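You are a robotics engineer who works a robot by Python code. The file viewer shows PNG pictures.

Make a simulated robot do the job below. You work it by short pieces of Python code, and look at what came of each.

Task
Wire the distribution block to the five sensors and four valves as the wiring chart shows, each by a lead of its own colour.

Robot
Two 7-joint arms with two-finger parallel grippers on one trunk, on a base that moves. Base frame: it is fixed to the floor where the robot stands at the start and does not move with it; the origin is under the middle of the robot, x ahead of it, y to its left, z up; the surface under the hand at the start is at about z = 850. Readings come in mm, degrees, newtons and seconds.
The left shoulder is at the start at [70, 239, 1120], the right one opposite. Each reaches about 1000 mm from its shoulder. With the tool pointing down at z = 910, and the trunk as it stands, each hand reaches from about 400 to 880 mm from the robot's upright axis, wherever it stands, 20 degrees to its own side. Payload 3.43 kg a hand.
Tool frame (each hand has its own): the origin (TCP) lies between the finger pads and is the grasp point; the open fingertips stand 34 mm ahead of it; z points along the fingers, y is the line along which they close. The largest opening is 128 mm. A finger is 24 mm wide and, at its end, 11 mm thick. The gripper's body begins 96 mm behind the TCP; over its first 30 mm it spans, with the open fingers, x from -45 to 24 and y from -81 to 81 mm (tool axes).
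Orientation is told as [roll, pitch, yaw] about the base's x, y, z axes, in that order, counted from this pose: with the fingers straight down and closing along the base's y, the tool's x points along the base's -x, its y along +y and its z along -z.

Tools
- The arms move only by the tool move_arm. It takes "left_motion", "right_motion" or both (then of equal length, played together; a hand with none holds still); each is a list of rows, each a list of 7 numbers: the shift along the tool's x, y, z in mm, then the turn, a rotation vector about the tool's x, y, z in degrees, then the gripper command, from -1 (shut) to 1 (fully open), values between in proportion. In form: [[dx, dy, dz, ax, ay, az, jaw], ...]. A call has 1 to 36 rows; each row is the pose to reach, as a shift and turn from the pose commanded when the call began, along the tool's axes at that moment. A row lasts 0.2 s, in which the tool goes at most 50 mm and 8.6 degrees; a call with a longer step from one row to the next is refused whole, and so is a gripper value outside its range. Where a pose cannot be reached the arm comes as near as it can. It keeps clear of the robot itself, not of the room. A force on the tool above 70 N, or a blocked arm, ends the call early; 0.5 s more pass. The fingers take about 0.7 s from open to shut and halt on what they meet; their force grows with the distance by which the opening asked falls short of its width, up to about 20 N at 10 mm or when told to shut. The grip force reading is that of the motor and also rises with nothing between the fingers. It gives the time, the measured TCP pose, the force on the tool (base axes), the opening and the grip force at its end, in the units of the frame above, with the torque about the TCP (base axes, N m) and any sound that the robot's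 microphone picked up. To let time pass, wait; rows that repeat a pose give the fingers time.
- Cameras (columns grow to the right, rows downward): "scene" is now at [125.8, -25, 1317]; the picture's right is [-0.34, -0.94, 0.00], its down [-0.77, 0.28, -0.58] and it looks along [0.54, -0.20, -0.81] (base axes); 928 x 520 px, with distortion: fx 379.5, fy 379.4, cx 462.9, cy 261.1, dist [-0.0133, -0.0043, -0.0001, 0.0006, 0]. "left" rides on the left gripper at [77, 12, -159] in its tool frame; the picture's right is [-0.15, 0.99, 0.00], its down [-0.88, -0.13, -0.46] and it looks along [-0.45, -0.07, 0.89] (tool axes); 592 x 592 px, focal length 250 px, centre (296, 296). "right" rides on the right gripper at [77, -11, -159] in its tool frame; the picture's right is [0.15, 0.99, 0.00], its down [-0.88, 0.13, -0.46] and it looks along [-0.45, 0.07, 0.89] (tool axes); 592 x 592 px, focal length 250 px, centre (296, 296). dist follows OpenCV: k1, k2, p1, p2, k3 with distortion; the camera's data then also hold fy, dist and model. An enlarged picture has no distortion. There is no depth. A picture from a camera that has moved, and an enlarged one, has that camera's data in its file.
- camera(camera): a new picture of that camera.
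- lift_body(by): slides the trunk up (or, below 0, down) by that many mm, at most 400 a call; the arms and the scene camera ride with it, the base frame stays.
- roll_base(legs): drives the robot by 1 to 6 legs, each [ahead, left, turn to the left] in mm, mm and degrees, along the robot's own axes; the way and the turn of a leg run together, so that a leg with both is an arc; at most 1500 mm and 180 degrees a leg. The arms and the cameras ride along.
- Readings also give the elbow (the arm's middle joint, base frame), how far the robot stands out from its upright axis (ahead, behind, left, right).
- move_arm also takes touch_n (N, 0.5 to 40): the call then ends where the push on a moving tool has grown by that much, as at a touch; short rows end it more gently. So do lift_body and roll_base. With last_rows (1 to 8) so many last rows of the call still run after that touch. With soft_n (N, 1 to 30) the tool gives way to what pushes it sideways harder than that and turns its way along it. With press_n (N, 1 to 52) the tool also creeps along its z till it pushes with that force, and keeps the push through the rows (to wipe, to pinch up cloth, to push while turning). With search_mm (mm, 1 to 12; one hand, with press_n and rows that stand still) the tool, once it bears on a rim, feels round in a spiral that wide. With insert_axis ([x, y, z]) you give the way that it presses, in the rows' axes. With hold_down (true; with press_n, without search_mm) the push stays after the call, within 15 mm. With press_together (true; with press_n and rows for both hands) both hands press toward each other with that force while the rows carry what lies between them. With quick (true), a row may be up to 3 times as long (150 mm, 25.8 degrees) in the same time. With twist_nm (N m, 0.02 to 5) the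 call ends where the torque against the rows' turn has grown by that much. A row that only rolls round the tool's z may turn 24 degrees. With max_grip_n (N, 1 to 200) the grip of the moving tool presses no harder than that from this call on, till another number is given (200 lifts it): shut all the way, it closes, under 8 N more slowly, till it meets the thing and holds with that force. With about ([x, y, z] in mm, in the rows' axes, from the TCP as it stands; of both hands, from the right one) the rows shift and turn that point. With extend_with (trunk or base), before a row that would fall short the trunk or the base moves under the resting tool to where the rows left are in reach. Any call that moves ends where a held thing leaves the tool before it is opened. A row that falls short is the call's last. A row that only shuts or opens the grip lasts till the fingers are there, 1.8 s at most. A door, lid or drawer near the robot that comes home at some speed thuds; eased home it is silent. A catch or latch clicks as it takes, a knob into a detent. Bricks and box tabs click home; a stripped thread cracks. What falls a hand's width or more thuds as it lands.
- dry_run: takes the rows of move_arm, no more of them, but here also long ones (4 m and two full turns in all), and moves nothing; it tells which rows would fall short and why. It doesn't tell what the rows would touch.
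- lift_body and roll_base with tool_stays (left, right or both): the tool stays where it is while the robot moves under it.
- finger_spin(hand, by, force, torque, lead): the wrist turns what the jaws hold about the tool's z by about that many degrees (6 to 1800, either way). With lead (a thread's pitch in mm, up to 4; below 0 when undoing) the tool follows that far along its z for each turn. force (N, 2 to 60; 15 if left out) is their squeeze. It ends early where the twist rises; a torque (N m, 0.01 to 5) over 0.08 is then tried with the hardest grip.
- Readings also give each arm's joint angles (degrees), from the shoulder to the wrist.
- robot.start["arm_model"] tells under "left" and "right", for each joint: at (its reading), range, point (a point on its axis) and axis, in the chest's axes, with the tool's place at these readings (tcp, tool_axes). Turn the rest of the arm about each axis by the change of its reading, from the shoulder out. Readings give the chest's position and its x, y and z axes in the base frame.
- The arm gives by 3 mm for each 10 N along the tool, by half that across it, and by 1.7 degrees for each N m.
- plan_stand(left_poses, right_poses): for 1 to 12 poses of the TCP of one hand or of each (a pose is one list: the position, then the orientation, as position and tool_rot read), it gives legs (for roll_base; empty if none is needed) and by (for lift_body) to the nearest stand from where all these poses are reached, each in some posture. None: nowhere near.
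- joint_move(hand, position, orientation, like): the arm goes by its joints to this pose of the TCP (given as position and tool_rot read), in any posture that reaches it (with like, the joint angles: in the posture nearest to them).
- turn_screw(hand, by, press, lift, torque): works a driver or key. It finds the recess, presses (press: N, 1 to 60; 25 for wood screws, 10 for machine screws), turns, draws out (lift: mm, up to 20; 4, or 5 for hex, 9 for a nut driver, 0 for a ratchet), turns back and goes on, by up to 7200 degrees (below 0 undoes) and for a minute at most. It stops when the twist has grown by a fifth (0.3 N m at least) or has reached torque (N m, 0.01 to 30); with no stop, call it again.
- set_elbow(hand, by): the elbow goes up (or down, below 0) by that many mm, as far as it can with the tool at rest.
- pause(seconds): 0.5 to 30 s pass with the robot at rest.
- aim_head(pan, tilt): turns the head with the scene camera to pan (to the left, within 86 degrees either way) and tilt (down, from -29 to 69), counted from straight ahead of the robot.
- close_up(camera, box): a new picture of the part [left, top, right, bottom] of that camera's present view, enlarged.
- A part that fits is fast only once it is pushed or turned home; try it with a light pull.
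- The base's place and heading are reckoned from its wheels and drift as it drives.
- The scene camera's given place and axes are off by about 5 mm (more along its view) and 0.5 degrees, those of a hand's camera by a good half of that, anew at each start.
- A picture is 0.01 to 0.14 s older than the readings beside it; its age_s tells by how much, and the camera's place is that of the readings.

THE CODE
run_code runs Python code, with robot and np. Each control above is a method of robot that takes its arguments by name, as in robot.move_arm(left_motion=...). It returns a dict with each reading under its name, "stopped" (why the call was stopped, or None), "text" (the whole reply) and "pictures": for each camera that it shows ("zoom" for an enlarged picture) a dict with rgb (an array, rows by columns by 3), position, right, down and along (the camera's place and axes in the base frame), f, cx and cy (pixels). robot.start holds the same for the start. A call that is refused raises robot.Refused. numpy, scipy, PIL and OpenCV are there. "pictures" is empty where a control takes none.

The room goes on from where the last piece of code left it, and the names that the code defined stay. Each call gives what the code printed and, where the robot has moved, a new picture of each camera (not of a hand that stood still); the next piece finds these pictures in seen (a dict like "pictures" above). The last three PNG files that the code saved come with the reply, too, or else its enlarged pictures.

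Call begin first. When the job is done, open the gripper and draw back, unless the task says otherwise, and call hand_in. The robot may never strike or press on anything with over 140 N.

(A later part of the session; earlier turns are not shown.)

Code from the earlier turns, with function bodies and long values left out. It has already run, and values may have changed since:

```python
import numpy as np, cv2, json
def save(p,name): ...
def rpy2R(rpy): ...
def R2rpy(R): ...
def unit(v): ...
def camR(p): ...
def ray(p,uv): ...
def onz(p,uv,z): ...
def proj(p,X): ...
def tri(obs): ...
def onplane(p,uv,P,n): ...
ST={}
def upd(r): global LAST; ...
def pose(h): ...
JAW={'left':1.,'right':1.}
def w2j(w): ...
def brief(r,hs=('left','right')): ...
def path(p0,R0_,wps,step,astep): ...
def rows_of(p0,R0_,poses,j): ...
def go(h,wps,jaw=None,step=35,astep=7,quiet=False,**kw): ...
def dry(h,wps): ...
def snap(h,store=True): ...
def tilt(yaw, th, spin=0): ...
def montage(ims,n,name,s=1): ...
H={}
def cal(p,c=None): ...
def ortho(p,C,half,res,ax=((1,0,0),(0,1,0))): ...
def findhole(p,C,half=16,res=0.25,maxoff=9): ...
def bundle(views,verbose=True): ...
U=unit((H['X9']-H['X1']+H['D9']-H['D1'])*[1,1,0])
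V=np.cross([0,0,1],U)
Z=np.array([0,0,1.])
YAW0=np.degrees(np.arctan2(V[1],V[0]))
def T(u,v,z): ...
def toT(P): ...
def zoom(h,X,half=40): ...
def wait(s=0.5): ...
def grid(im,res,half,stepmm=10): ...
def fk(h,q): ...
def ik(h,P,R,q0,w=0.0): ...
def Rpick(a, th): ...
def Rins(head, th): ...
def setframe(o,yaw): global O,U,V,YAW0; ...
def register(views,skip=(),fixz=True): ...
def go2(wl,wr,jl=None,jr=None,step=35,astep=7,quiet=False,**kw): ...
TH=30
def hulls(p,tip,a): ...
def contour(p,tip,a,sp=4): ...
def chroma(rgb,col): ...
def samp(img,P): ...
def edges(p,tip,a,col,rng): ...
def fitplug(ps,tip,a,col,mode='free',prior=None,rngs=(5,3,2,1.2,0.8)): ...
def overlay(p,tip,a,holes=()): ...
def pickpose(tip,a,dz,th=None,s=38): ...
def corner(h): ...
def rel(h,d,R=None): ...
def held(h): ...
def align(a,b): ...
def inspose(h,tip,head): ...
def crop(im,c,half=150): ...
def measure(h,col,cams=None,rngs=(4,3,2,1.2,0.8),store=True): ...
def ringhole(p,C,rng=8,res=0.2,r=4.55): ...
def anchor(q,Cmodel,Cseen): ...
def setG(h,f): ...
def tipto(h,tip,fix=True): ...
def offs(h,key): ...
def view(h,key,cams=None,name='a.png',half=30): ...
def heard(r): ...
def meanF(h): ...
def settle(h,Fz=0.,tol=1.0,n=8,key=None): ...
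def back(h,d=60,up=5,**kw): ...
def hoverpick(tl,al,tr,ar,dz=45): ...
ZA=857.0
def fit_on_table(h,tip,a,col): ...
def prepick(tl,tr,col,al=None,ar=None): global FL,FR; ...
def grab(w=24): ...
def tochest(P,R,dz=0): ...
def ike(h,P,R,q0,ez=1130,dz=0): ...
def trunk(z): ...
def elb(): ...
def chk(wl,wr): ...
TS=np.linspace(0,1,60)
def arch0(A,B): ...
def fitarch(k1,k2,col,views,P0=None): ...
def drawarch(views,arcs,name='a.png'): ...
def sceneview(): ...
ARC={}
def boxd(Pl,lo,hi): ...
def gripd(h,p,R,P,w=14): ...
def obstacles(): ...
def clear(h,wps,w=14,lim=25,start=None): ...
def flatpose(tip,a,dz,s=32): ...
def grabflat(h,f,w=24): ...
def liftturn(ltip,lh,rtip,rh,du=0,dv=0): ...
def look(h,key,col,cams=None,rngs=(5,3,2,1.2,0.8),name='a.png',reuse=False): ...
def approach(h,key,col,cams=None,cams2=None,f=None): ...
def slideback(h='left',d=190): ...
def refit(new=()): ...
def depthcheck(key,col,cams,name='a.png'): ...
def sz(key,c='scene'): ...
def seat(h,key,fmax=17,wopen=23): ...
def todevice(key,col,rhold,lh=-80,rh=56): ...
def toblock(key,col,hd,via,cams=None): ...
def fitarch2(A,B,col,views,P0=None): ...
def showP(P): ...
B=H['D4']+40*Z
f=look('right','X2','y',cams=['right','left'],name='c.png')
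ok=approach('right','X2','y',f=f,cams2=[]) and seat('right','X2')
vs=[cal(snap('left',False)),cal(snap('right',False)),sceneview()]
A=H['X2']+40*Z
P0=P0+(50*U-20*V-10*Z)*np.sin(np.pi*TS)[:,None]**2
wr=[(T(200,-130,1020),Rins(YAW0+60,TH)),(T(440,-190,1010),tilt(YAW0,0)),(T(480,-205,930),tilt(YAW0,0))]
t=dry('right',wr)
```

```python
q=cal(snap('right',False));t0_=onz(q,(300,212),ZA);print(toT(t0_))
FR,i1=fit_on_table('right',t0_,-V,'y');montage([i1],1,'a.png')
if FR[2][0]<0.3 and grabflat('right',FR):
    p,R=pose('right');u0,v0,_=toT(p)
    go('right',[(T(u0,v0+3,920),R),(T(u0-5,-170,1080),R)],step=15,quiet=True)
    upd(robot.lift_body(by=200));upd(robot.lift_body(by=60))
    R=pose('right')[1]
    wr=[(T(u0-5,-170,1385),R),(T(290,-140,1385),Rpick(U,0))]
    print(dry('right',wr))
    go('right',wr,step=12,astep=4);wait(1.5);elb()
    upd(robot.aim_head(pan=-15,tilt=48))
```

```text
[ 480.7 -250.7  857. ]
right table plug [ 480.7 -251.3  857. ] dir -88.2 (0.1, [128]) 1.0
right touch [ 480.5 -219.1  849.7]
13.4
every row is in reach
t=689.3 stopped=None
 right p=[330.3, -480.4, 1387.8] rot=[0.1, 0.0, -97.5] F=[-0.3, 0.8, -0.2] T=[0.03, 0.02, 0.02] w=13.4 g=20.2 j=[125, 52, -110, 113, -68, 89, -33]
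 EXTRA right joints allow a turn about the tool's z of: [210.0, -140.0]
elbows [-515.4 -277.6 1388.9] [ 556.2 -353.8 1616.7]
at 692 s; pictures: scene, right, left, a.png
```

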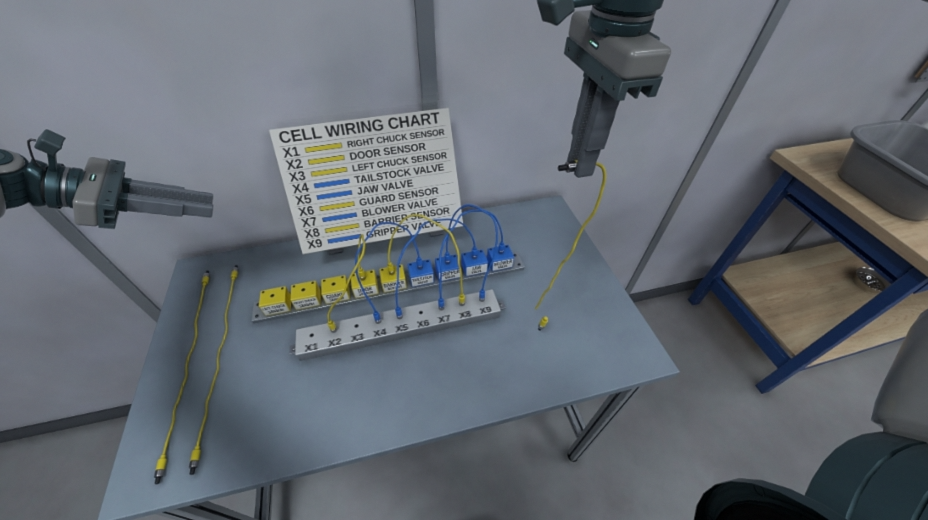

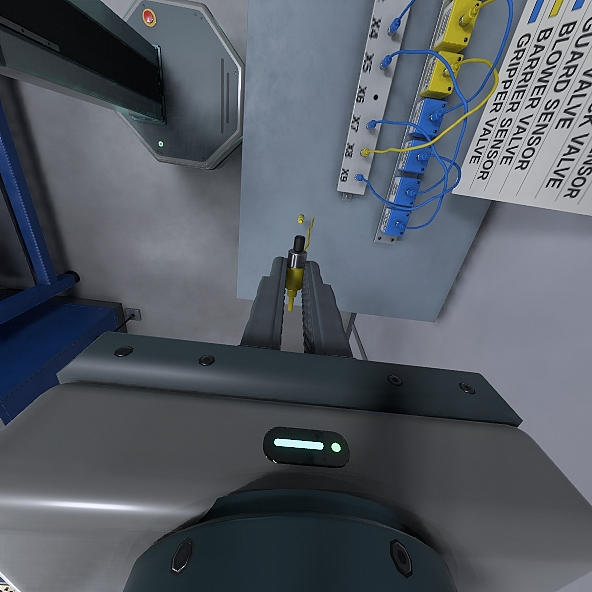

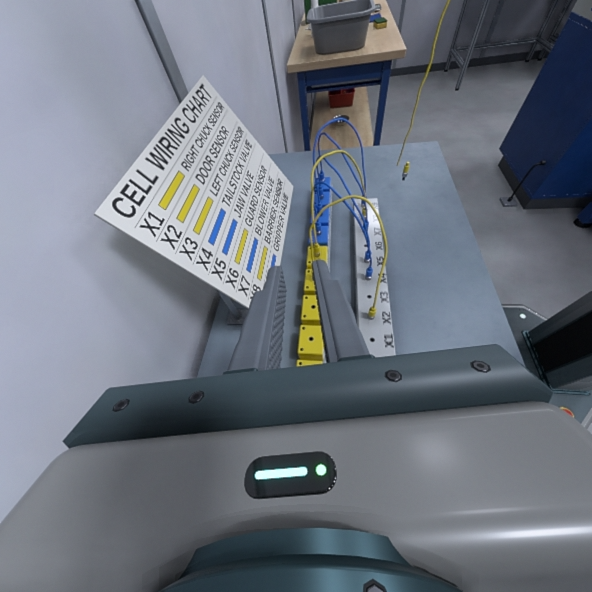

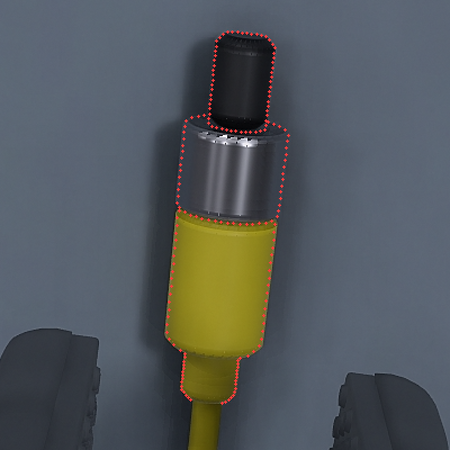

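```python
wait(4);print(heard(LAST))
q=sceneview();X,e=tri([(q,(541,329)),(cal(snap('left',False)),(405,180))]);print(toT(X),e)
z1=zoom('scene',X+40*Z,50);z2=zoom('left',X+40*Z,50);z3=zoom('right',X+40*Z,50)
montage([z1['rgb'][:,168:760],z2['rgb'],z3['rgb']],3,'a.png',0.8)
```

```text
[]
[ 316.  -123.4  885.3] [3.4, 3.4]
at 701 s; pictures: scene, a.png
```

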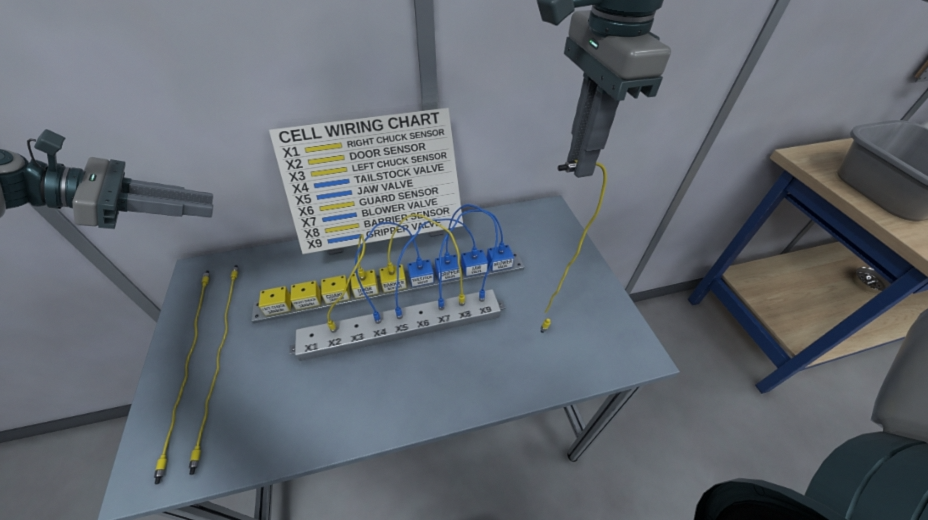

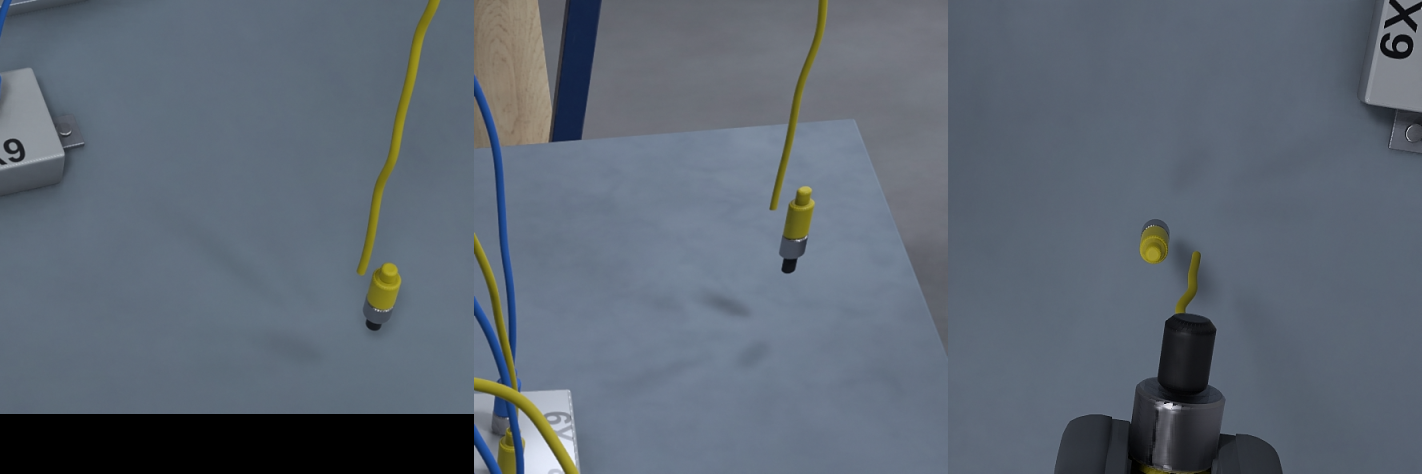

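```python
R=Rpick(U,0)
go('right',[(T(285,-135,1345),R),(T(230,-135,1308),R),(T(140,-135,1260),R)],step=10,quiet=True);wait(1.5)
upd(robot.lift_body(by=-100));go('right',[(T(-10,-135,1120),R)],step=15,quiet=True)
wait(1)
z1=zoom('scene',T(330,-135,860),70);save(z1,'a.png')
```

```text
at 718 s; pictures: scene, right, left, a.png
```

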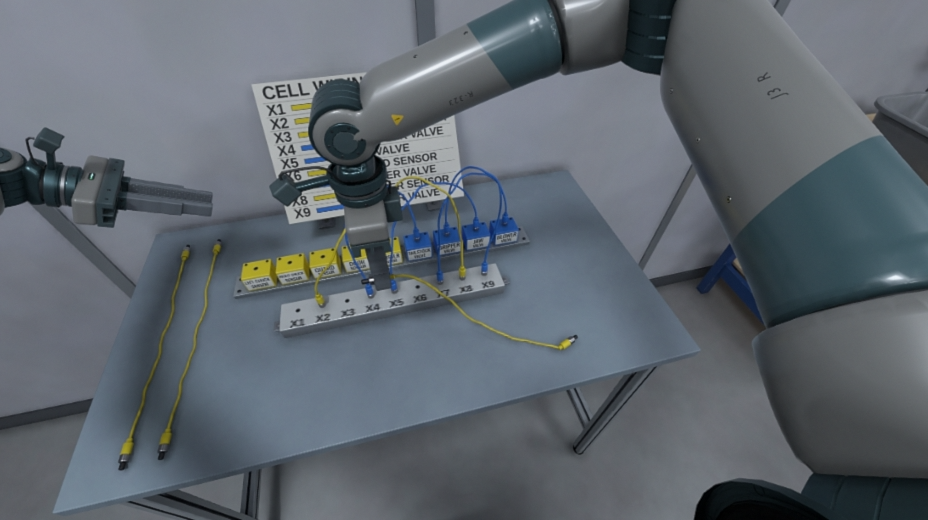

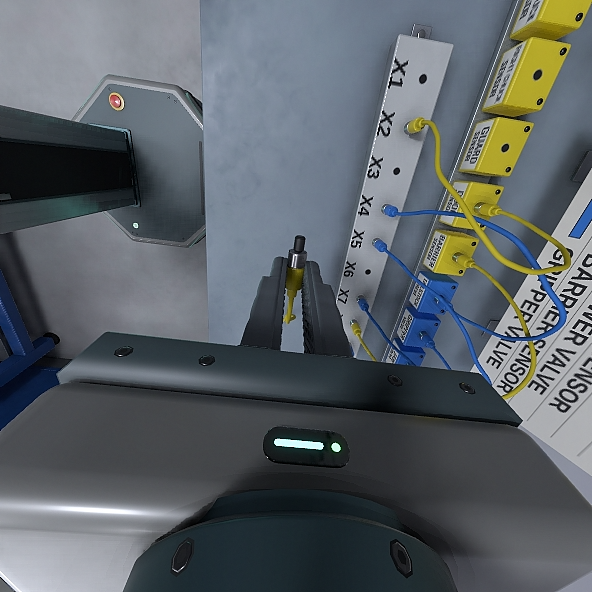

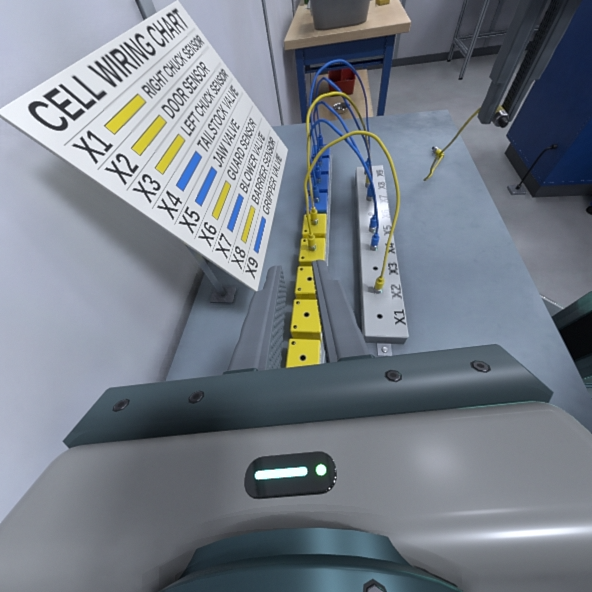

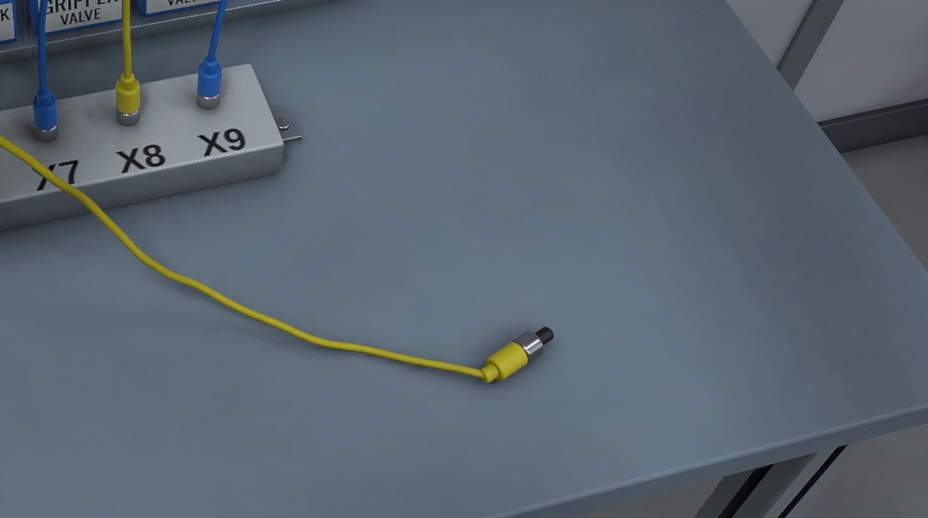

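```python
upd(robot.lift_body(by=-60));go('right',[(T(-100,-140,1040),R)],step=15,quiet=True)
r=upd(robot.lift_body(by=-100,tool_stays='right'));print(ST['chest position'],toT(pose('left')[0]))
go('right',[(T(-150,-140,950),R),(T(-195,-140,895),R)],step=12);wait(1)
upd(robot.aim_head(pan=0,tilt=42));wait(1)
z1=zoom('left',T(280,-160,860),50);save(z1,'a.png')
```

```text
[-150.1, -122.3, 1198.4] [-322.5   98.2  966.9]
t=727.4 stopped=None
 right p=[397.0, -2.8, 893.9] rot=[0.3, 0.1, -97.8] F=[-0.1, -0.1, 0.1] T=[-0.05, 0.01, -0.02] w=13.4 g=20.3 j=[98, -11, -111, 81, -79, 70, -1]
 EXTRA right joints allow a turn about the tool's z of: [180.0, -170.0]
at 731 s; pictures: scene, right, left, a.png
```

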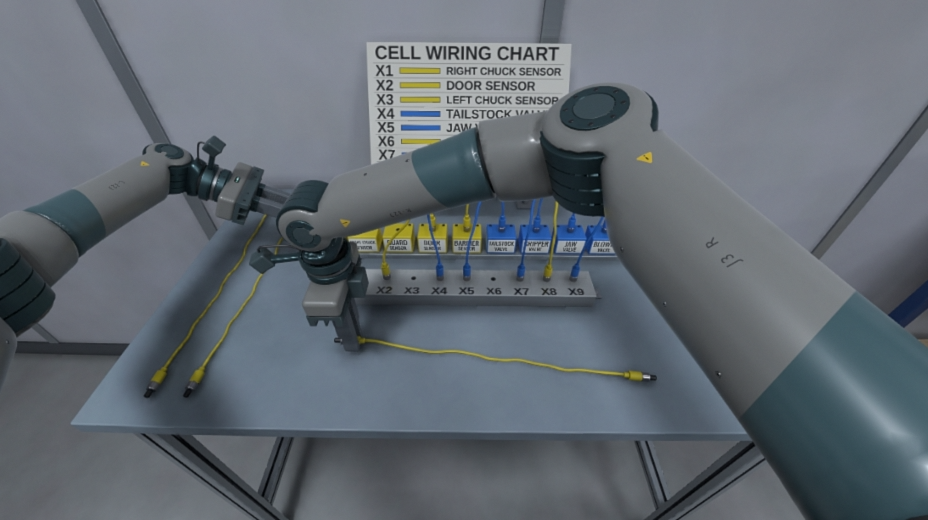

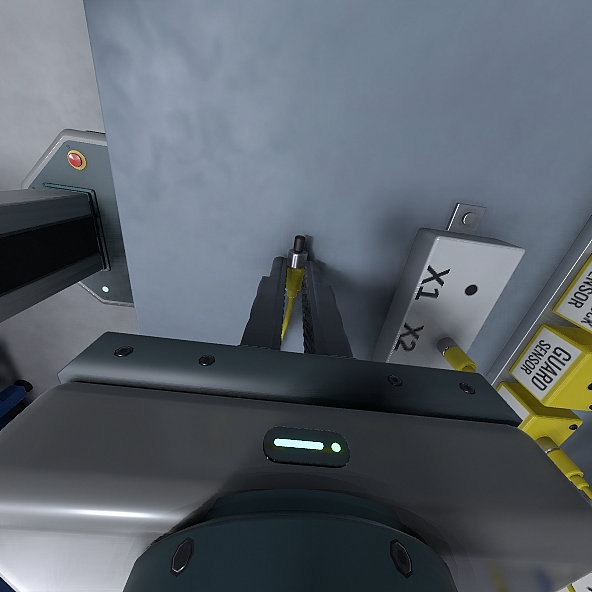

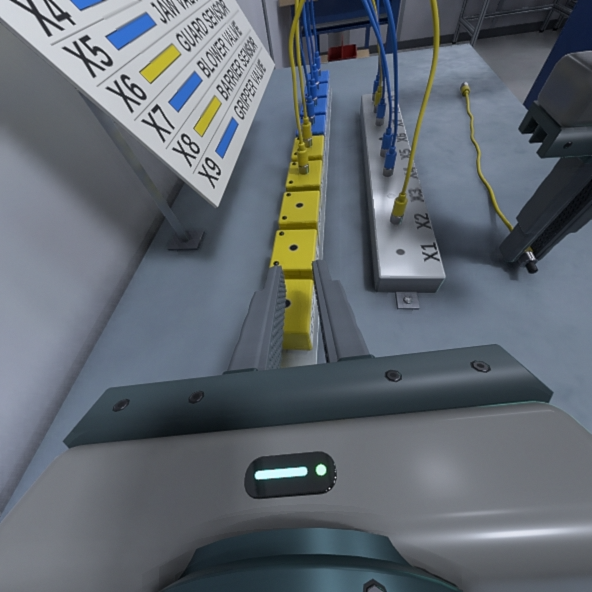

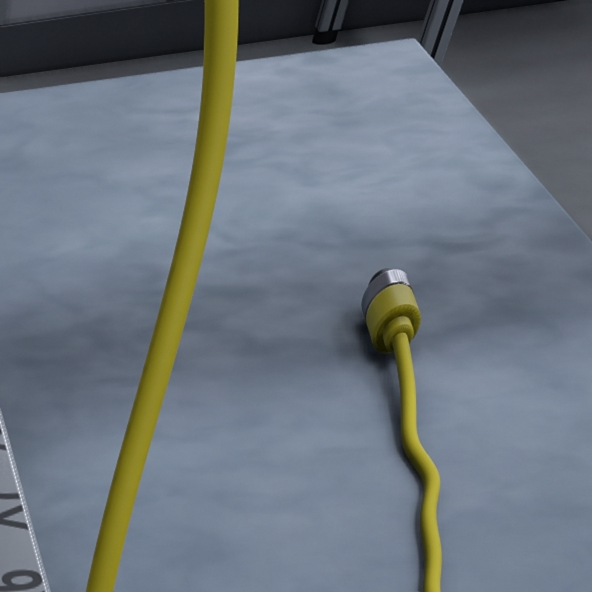

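```python
go('right',(T(-196,-140,880),R),step=1.2,touch_n=2.5)
go('right',rel('right',[0,0,0.5]),jaw=w2j(30),quiet=True);wait()
go('right',[rel('right',[0,0,70])],step=15,quiet=True)
wr=[(T(0,-175,980),Rpick(U,10)),(T(270,-190,980),Rpick(U,TH))]
clear('right',wr,30);go('right',wr,astep=6,quiet=True)
wl=[(T(-320,0,1020),pose('left')[1]),(T(-180,-145,980),Rpick(-U,TH))]
clear('left',wl,30);print(dry('left',wl));go('left',wl,jaw=w2j(30),astep=6,quiet=True);wait()
q=sceneview()
tl=T(-228,-140,ZA);tr=onz(q,(656,378),ZA);print(toT(tr))
prepick(tl,tr,'y')
```

```text
t=733.5 stopped=stopped in row 12 (right hand): the force on the tool changed by as much as was asked; the commanded pose now lies on the row's line, as far along as the tool got
 right p=[395.7, -0.8, 884.3] rot=[0.1, 0.1, -97.8] F=[0.8, -0.5, 0.8] T=[0.05, -0.01, -0.01] w=13.4 g=20.1 j=[97, -11, -111, 80, -79, 69, -2]
 EXTRA right joints allow a turn about the tool's z of: [190.0, -170.0] | stopped in row 12 (right hand): the force on the tool changed by as much as was asked; the commanded pose now lies on the row's line, as far along as the tool got
clear right {}
clear left {}
every row is in reach
[ 308.9 -203.6  857. ]
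t=746.5 stopped=None
 left p=[395.3, -18.4, 914.5] rot=[-0.2, -30.1, 82.4] F=[-0.6, 0.2, 0.3] T=[0.03, -0.05, 0.03] w=29.6 g=0.1 j=[100, 21, -116, 110, -90, 96, -3]
 right p=[272.4, -443.7, 915.1] rot=[0.2, -30.0, -97.6] F=[0.4, -0.1, -0.3] T=[-0.04, -0.01, 0.0] w=29.4 g=0.0 j=[108, 30, -127, 127, -92, 89, 2]
 EXTRA left joints allow a turn about the tool's z of: [160.0, -170.0] | right joints allow a turn about the tool's z of: [170.0, -170.0]
left table plug [-230.4 -137.9  857. ] dir 178.9 (0.14, [97]) 0.99
right table plug [ 306.4 -195.9  857. ] dir -6.7 (0.16, [98]) 0.94
at 747 s; pictures: scene, right, left, a.png
```

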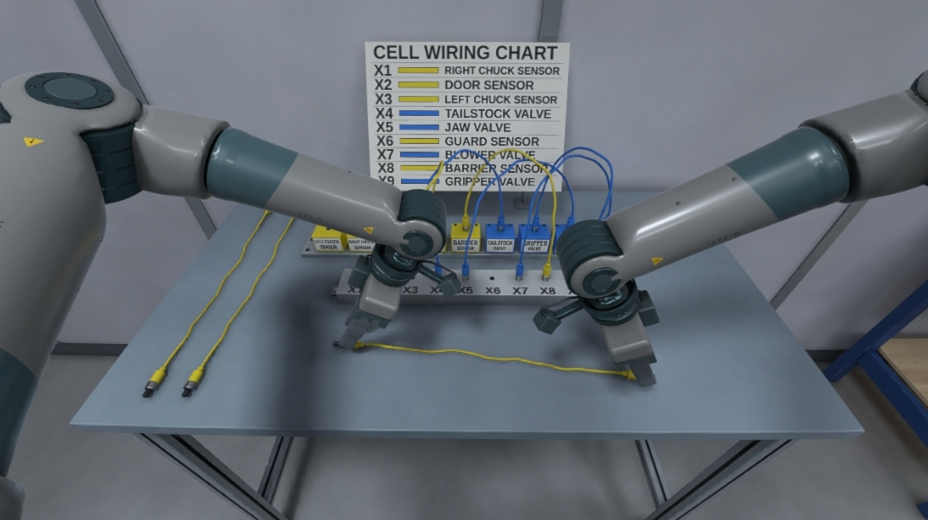

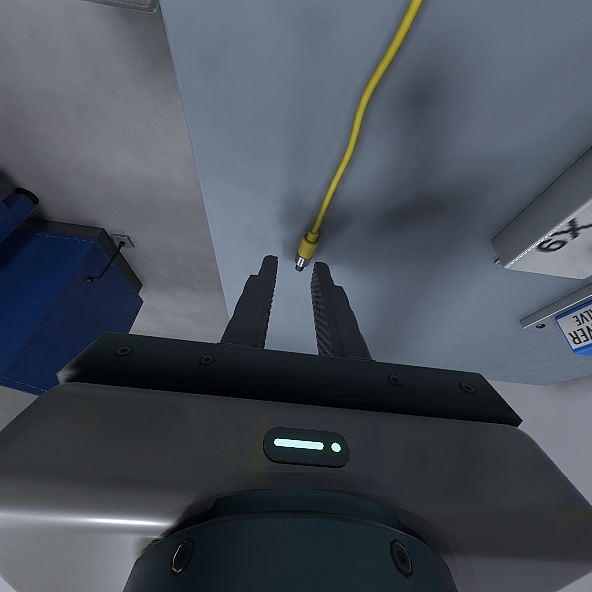

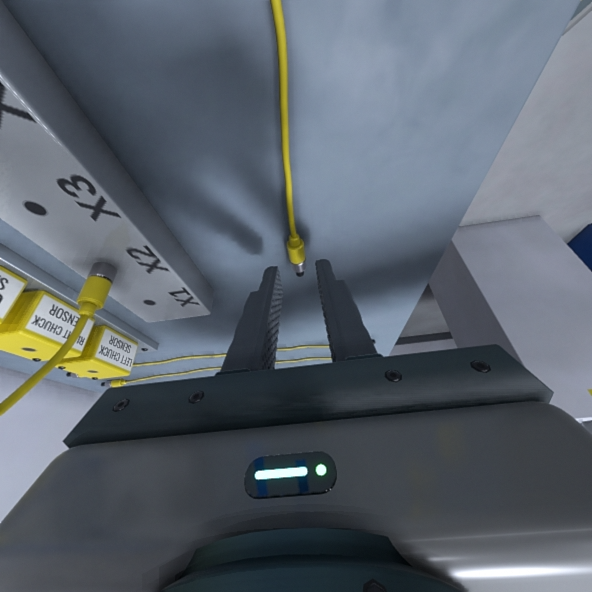

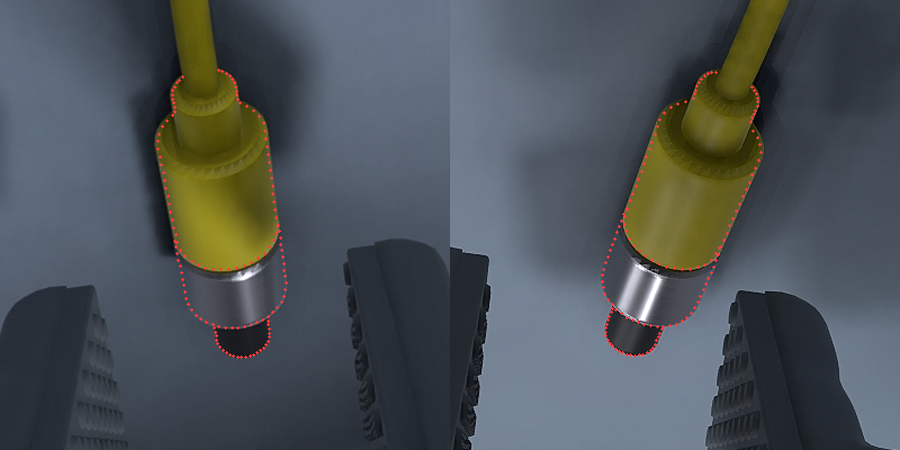

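```python
if grab() and liftturn(T(-220,-90,1010),-75,T(50,-105,1010),50,du=-70,dv=20):
    f=todevice('D3','y',(-45,-70,1110),lh=-75,rh=62)
```

```text
left touch [-191.8 -140.1  850.5]
right touch [ 267.5 -191.7  850.1]
widths 13.4 13.8
clear left {}
clear right {}
elbows [-632.7 -434.2 1189.4] [ 562.3 -313.8 1194.5]
clear left {}
clear right {}
gaps [288, 313, 303]
t=770.9 stopped=None
 left p=[644.7, -53.1, 973.9] rot=[0.6, 59.9, 97.9] F=[-0.4, 0.5, -0.5] T=[-0.02, -0.01, 0.0] w=13.4 g=20.4 j=[78, 39, -84, 66, -42, 52, -72]
 right p=[427.9, -182.0, 1156.2] rot=[-0.5, 59.6, -126.4] F=[-0.8, -0.7, 0.4] T=[-0.02, -0.01, 0.01] w=13.8 g=20.3 j=[102, 41, -93, 124, -112, 36, 38]
 EXTRA left joints allow a turn about the tool's z of: [110.0, -280.0] | right joints allow a turn about the tool's z of: [150.0, -270.0]
left D3 [('left', [-2.8, 0.3], 0.99), ('right', [-4.0, 2.0], 0.65), ('scene', [0.0, 8.5], 0.9)] 
   off uvz [-0.9  0.1 23.8] tilt uv [-0.8 -0.7] (0.2, [59, 81, 80]) in tool [-21.6  -0.1  46.6]
at 771 s; pictures: scene, right, left, a.png
```

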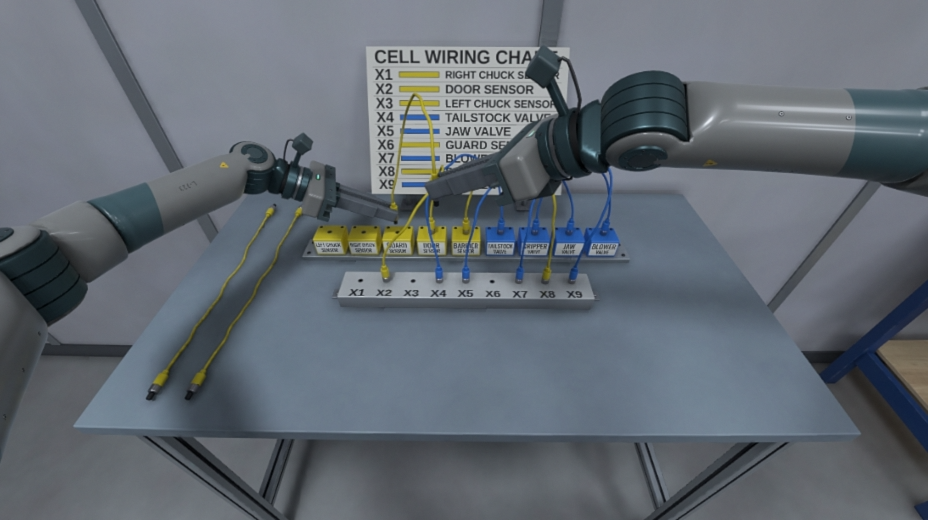

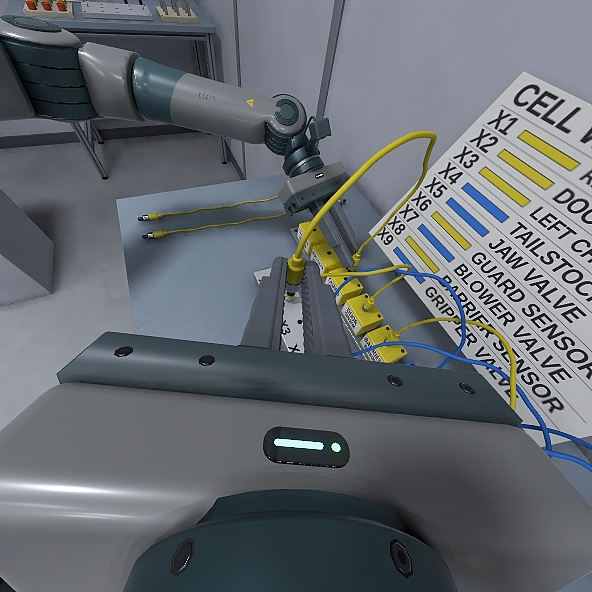

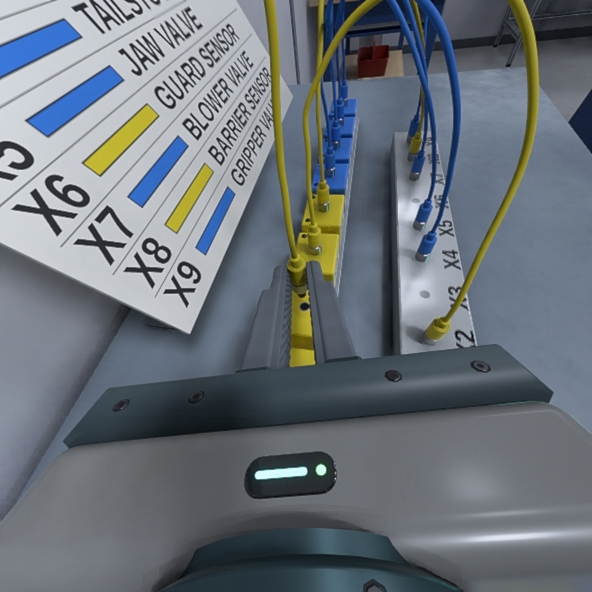

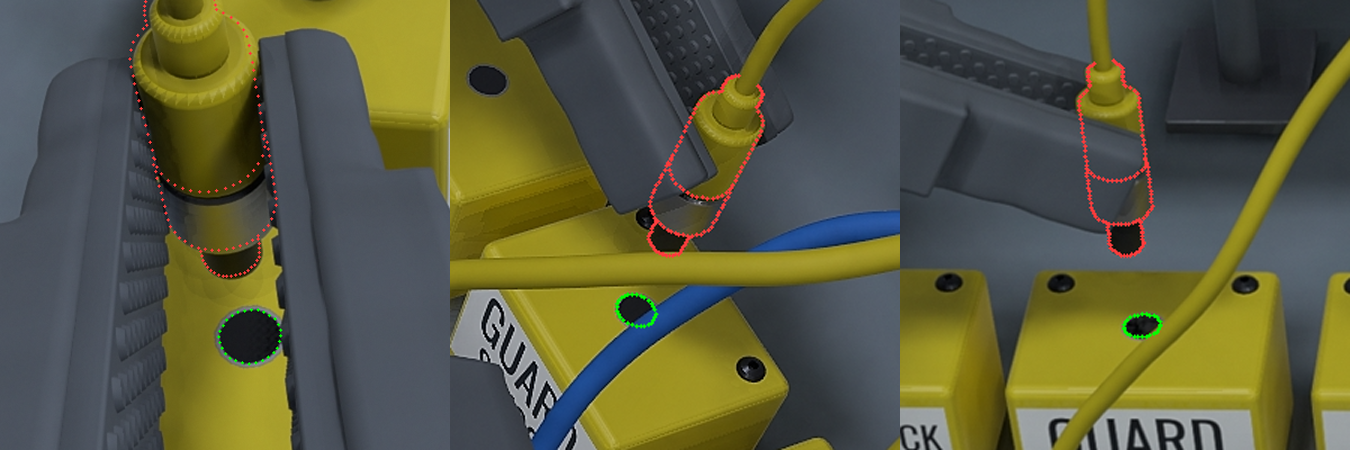

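```python
def seat(h,key,fmax=17,wopen=23):
    p0,Q0=pose(h);ps=path(p0,Q0,[tipto(h,H[key]-13*Z,fix=False)],1,7)
    r=upd(robot.move_arm(**{h+'_motion':rows_of(p0,Q0,ps,JAW[h])},touch_n=6));o=offs(h,key);print(' depth',o)
    snapd=bool(heard(r))
    if o[2]>-4: print('NOT IN HOLE');return False
    for i in range(14):
        if snapd: break
        F=np.array(ST[h+'_force']);d=np.r_[np.clip(F[:2]*0.15,-0.5,0.5),-2.5 if F[2]<8 else -1.5]
        r=go(h,rel(h,d),step=0.9,quiet=True)
        snapd=any('snap' in s or 'click' in s for s in heard(r))
        if r['stopped'] or r[h+'_force'][2]>fmax: break
    o1=offs(h,key);print('  ',o1,r[h+'_force'],heard(r))
    if not snapd: print('NO SNAP');return False
    F=settle(h,-2,tol=1.5,n=3,key=key)
    for i in range(4):
        if F[2]<-2: break
        go(h,rel(h,[0,0,1.1]),step=0.7,quiet=True);F=meanF(h)
    o=offs(h,key);print('  pull',F,o)
    if o[2]>o1[2]+2.5 or F[2]>-1.8: print('CHECK PULL');return False
    settle(h,7,tol=2.5,n=2,key=key)
    settle(h,1,tol=2,n=2,key=key)
    go(h,rel(h,[0,0,0]),jaw=w2j(wopen),quiet=True);wait()
    return True
ok=approach('left','D3','y',f=f,cams2=[]) and seat('left','D3')
print(ok)
view('left','D3',name='b.png')
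if ok:
    slideback(d=120);wait()
    f=toblock('X6','y',20,(30,-60,1100))
```

```text
depth [ 0.9 -0.3 -6.3]
   [  0.4  -0.1 -11.6] [1.5, 0.0, 9.3] ['heard: snap']
 settle left F [-1.5  0.9 -2.9] off [ -0.5  -0.8 -12.3] 2
  pull [-1.5  0.9 -2.9] [ -0.5  -0.8 -12.3]
 settle left F [-0.3  0.7  5.9] off [ -0.4  -0.7 -12.4] 1
 settle left F [1.  0.1 2.9] off [ -0.4  -0.7 -12.4] 1
True
clear right {}
every row is in reach
trunk None [-151.0, -124.7, 1128.7]
clear right {}
every row is in reach
t=806.5 stopped=None
 right p=[473.1, -270.8, 949.6] rot=[-0.4, 60.4, -168.4] F=[-0.2, -0.6, -0.9] T=[-0.01, 0.0, 0.0] w=13.8 g=20.0 j=[84, 37, -93, 130, -158, 74, 84]
 EXTRA right joints allow a turn about the tool's z of: [140.0, -290.0]
elbows [-542.  -293.5 1084.4] [ 470.5 -241.9 1087.6]
right X6 [('right', [-0.6, 2.2], 0.88), ('left', [-7.3, 1.2], 0.55), ('scene', [-1.8, 11.7], 0.24)] 
   off uvz [ 0.8 -1.9 22.4] tilt uv [-0.5  0.5] (0.06, [84]) in tool [-25.7   0.2  44.8]
at 807 s; pictures: scene, right, left, b.png, c.png
```

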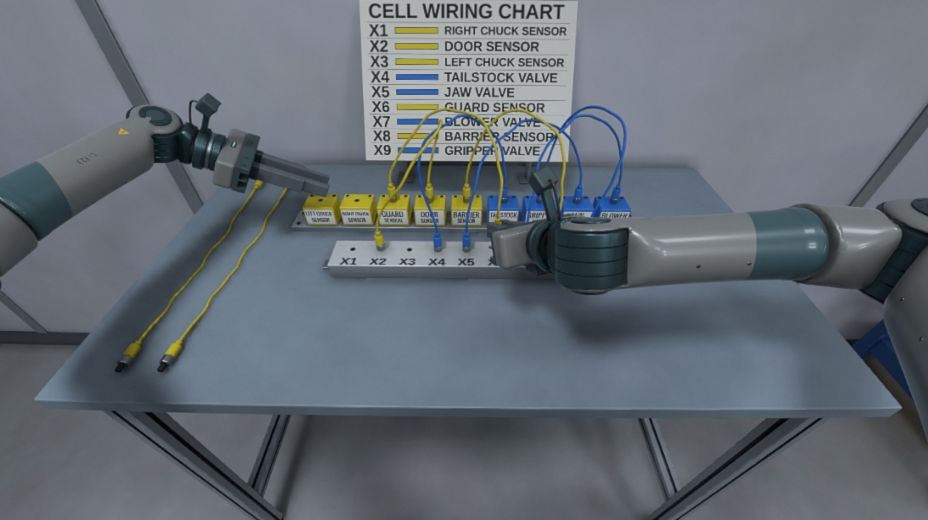

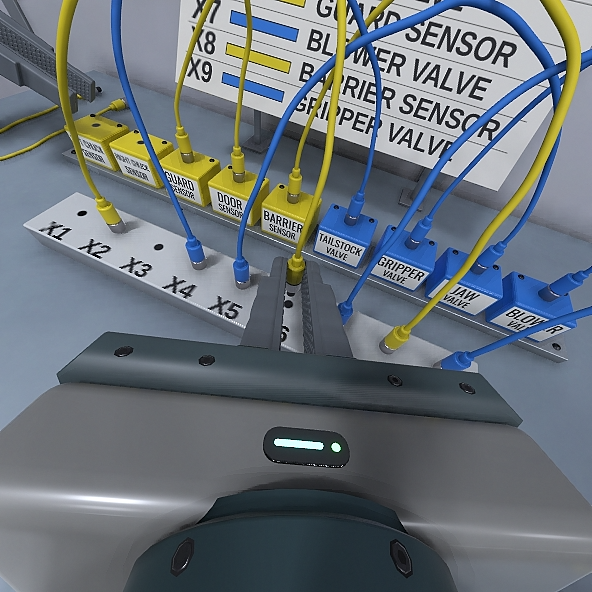

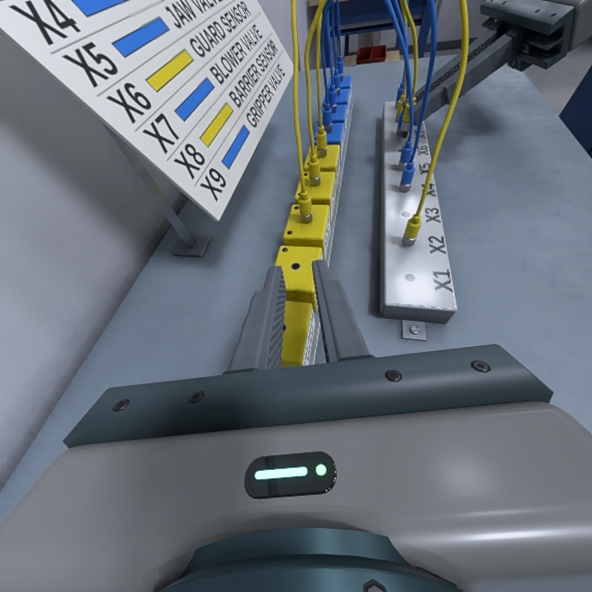

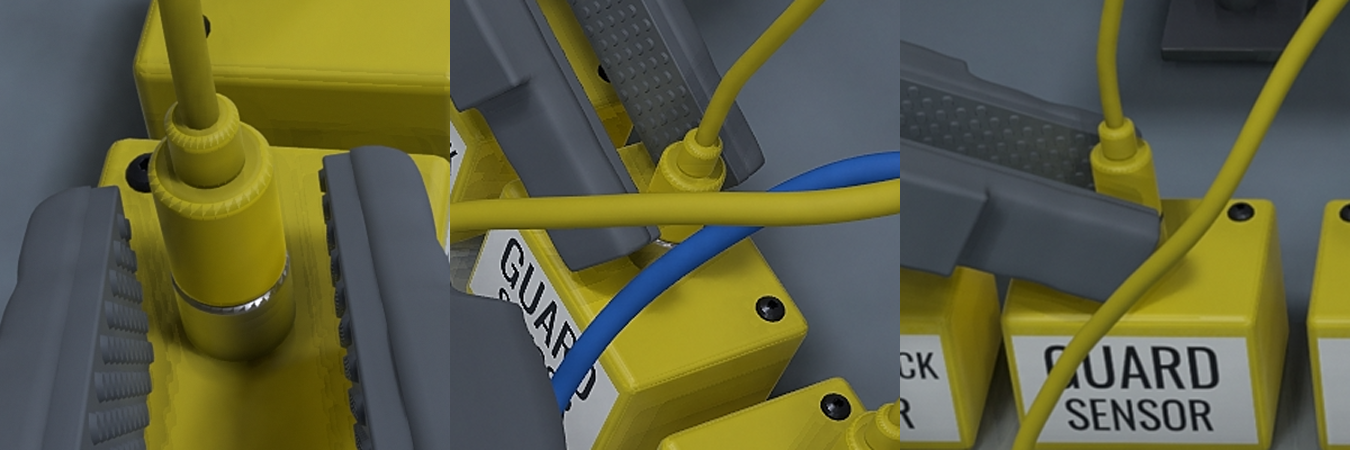

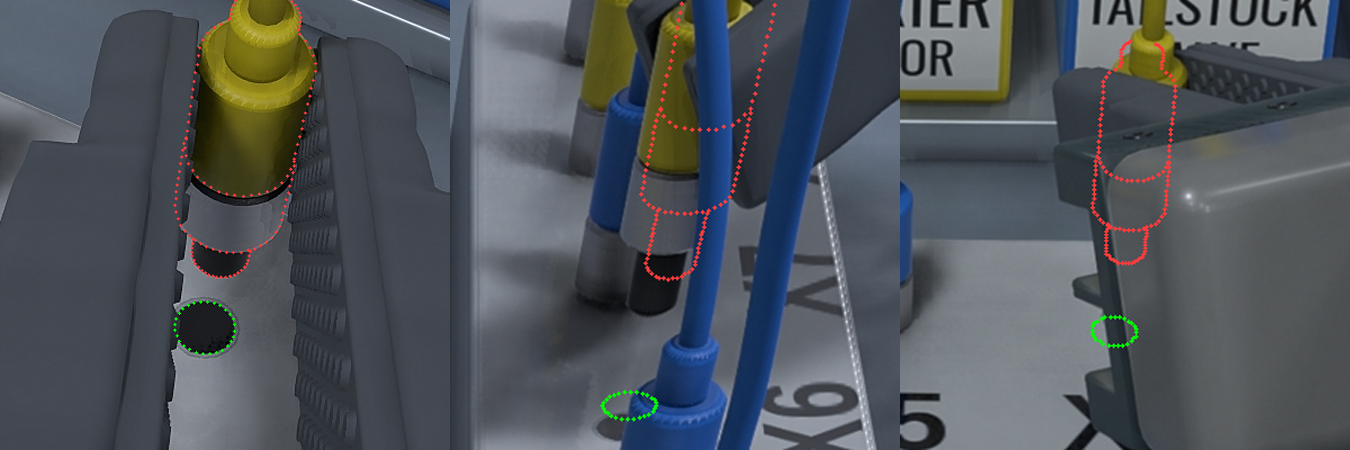

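```python
wl=[(T(-310,20,1000),Rins(YAW0-65,TH)),(T(-220,-100,990),Rins(YAW0-48,TH))]
clear('left',wl,24);print(dry('left',wl))
go('left',wl,step=20,astep=5,quiet=True);wait();elb()
f=look('right','X6','y',cams=['right','left'],name='c.png')
```

```text
clear left {}
every row is in reach
elbows [-639.2 -445.8 1133. ] [ 470.1 -241.1 1088.4]
right X6 [('right', [-0.6, 2.4], 0.9), ('left', [-5.7, -1.9], 0.99)] 
   off uvz [ 0.5 -0.7 20.3] tilt uv [-0.3 -0.1] (0.1, [88, 79]) in tool [-27.    0.4  47.4]
at 811 s; pictures: scene, left, c.png
```

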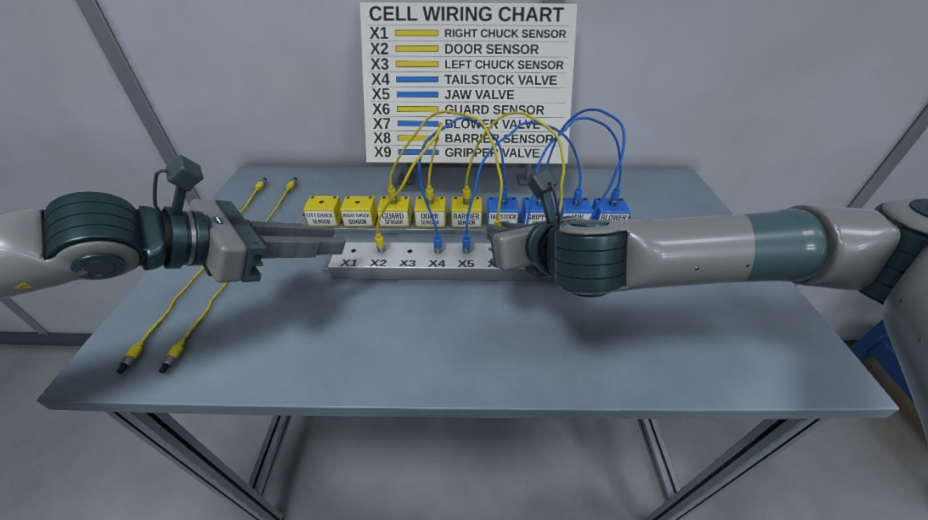

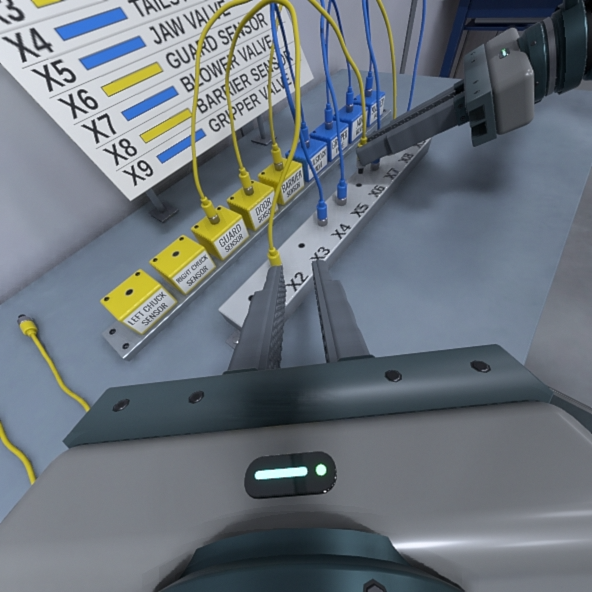

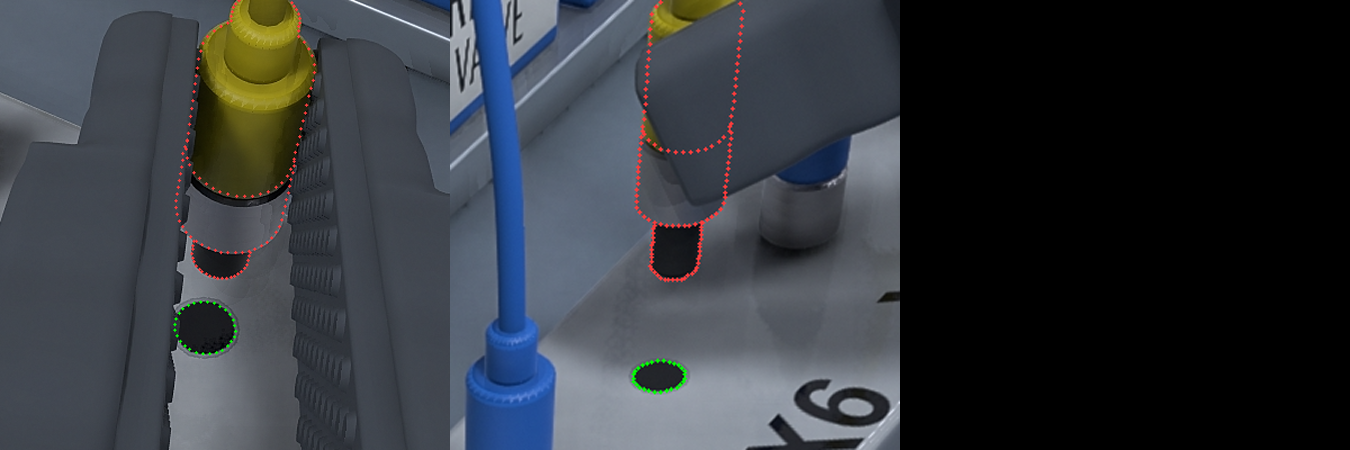

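```python
ok=approach('right','X6','y',f=f,cams2=[]) and seat('right','X6')
print(ok)
view('right','X6',cams=['right','left'],name='b.png')
if ok:
    back('right',55,20)
    wr=[(T(110,-100,1010),Rins(YAW0+45,TH))];clear('right',wr,24);print(dry('right',wr))
    go('right',wr,step=15,astep=5,quiet=True);trunk(1200);wait()
    vs=[cal(snap('left',False)),cal(snap('right',False)),sceneview()]
    ARC['L6']=fitarch('X6','D3','y',vs);ARC['L2']=fitarch('X2','D4','y',vs,ARC['L2']);showP(ARC['L6']);showP(ARC['L2']);drawarch(vs,[ARC['L6'],ARC['L2']],'c.png')
    go('right',(T(430,-100,1030),Rins(YAW0+40,TH)),quiet=True)
    wl=[(T(-380,-170,1010),tilt(YAW0,0)),(T(-437,-195,928),tilt(YAW0,0))]
    clear('left',wl,30);print(dry('left',wl))
    go('left',wl,jaw=w2j(30),astep=6);wait();elb()
    FL,i1=fit_on_table('left',T(-435,-238,ZA),-V,'y');montage([i1],1,'a.png')
```

```text
depth [-0.3 -0.3 -5.5]
   [ -1.   -0.3 -11.4] [-0.2, 0.1, 8.8] ['heard: snap']
 settle right F [-0.2  0.5 -3.9] off [ -0.5   0.2 -10.2] 2
  pull [-0.2  0.5 -3.9] [ -0.5   0.2 -10.2]
 settle right F [ 0.1 -0.3  8.1] off [ -1.2   0.7 -10.3] 1
 settle right F [-0.7  0.4  2.7] off [ -1.2   0.7 -10.4] 1
True
clear right {}
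every row is in reach
trunk None [-151.9, -123.9, 1199.4]
[[52, 0, 923], [52, 7, 967], [47, 20, 1014], [34, 35, 1052], [16, 54, 1078], [-19, 81, 1089], [-58, 103, 1081], [-90, 112, 1053], [-120, 118, 1017], [-141, 121, 979]]
[[-156, 0, 923], [-147, -2, 961], [-125, -9, 999], [-97, -13, 1037], [-71, -1, 1071], [-53, 33, 1092], [-44, 75, 1090], [-48, 109, 1064], [-60, 123, 1026], [-71, 124, 982]]
clear left {}
every row is in reach
t=842.1 stopped=None
 left p=[372.6, 246.4, 927.2] rot=[0.0, 0.1, -7.5] F=[0.4, 0.5, 0.4] T=[0.0, 0.01, -0.02] w=29.6 g=0.0 j=[99, 74, -107, 119, -92, 82, -136]
 EXTRA left joints allow a turn about the tool's z of: [30.0, -300.0]
elbows [-646.5 -459.6 1213.8] [ 665.7 -574.9 1195.4]
left table plug [-436.9 -241.8  857. ] dir -91.6 (0.13, [127]) 1.0
at 843 s; pictures: scene, right, left, b.png, c.png, a.png
```

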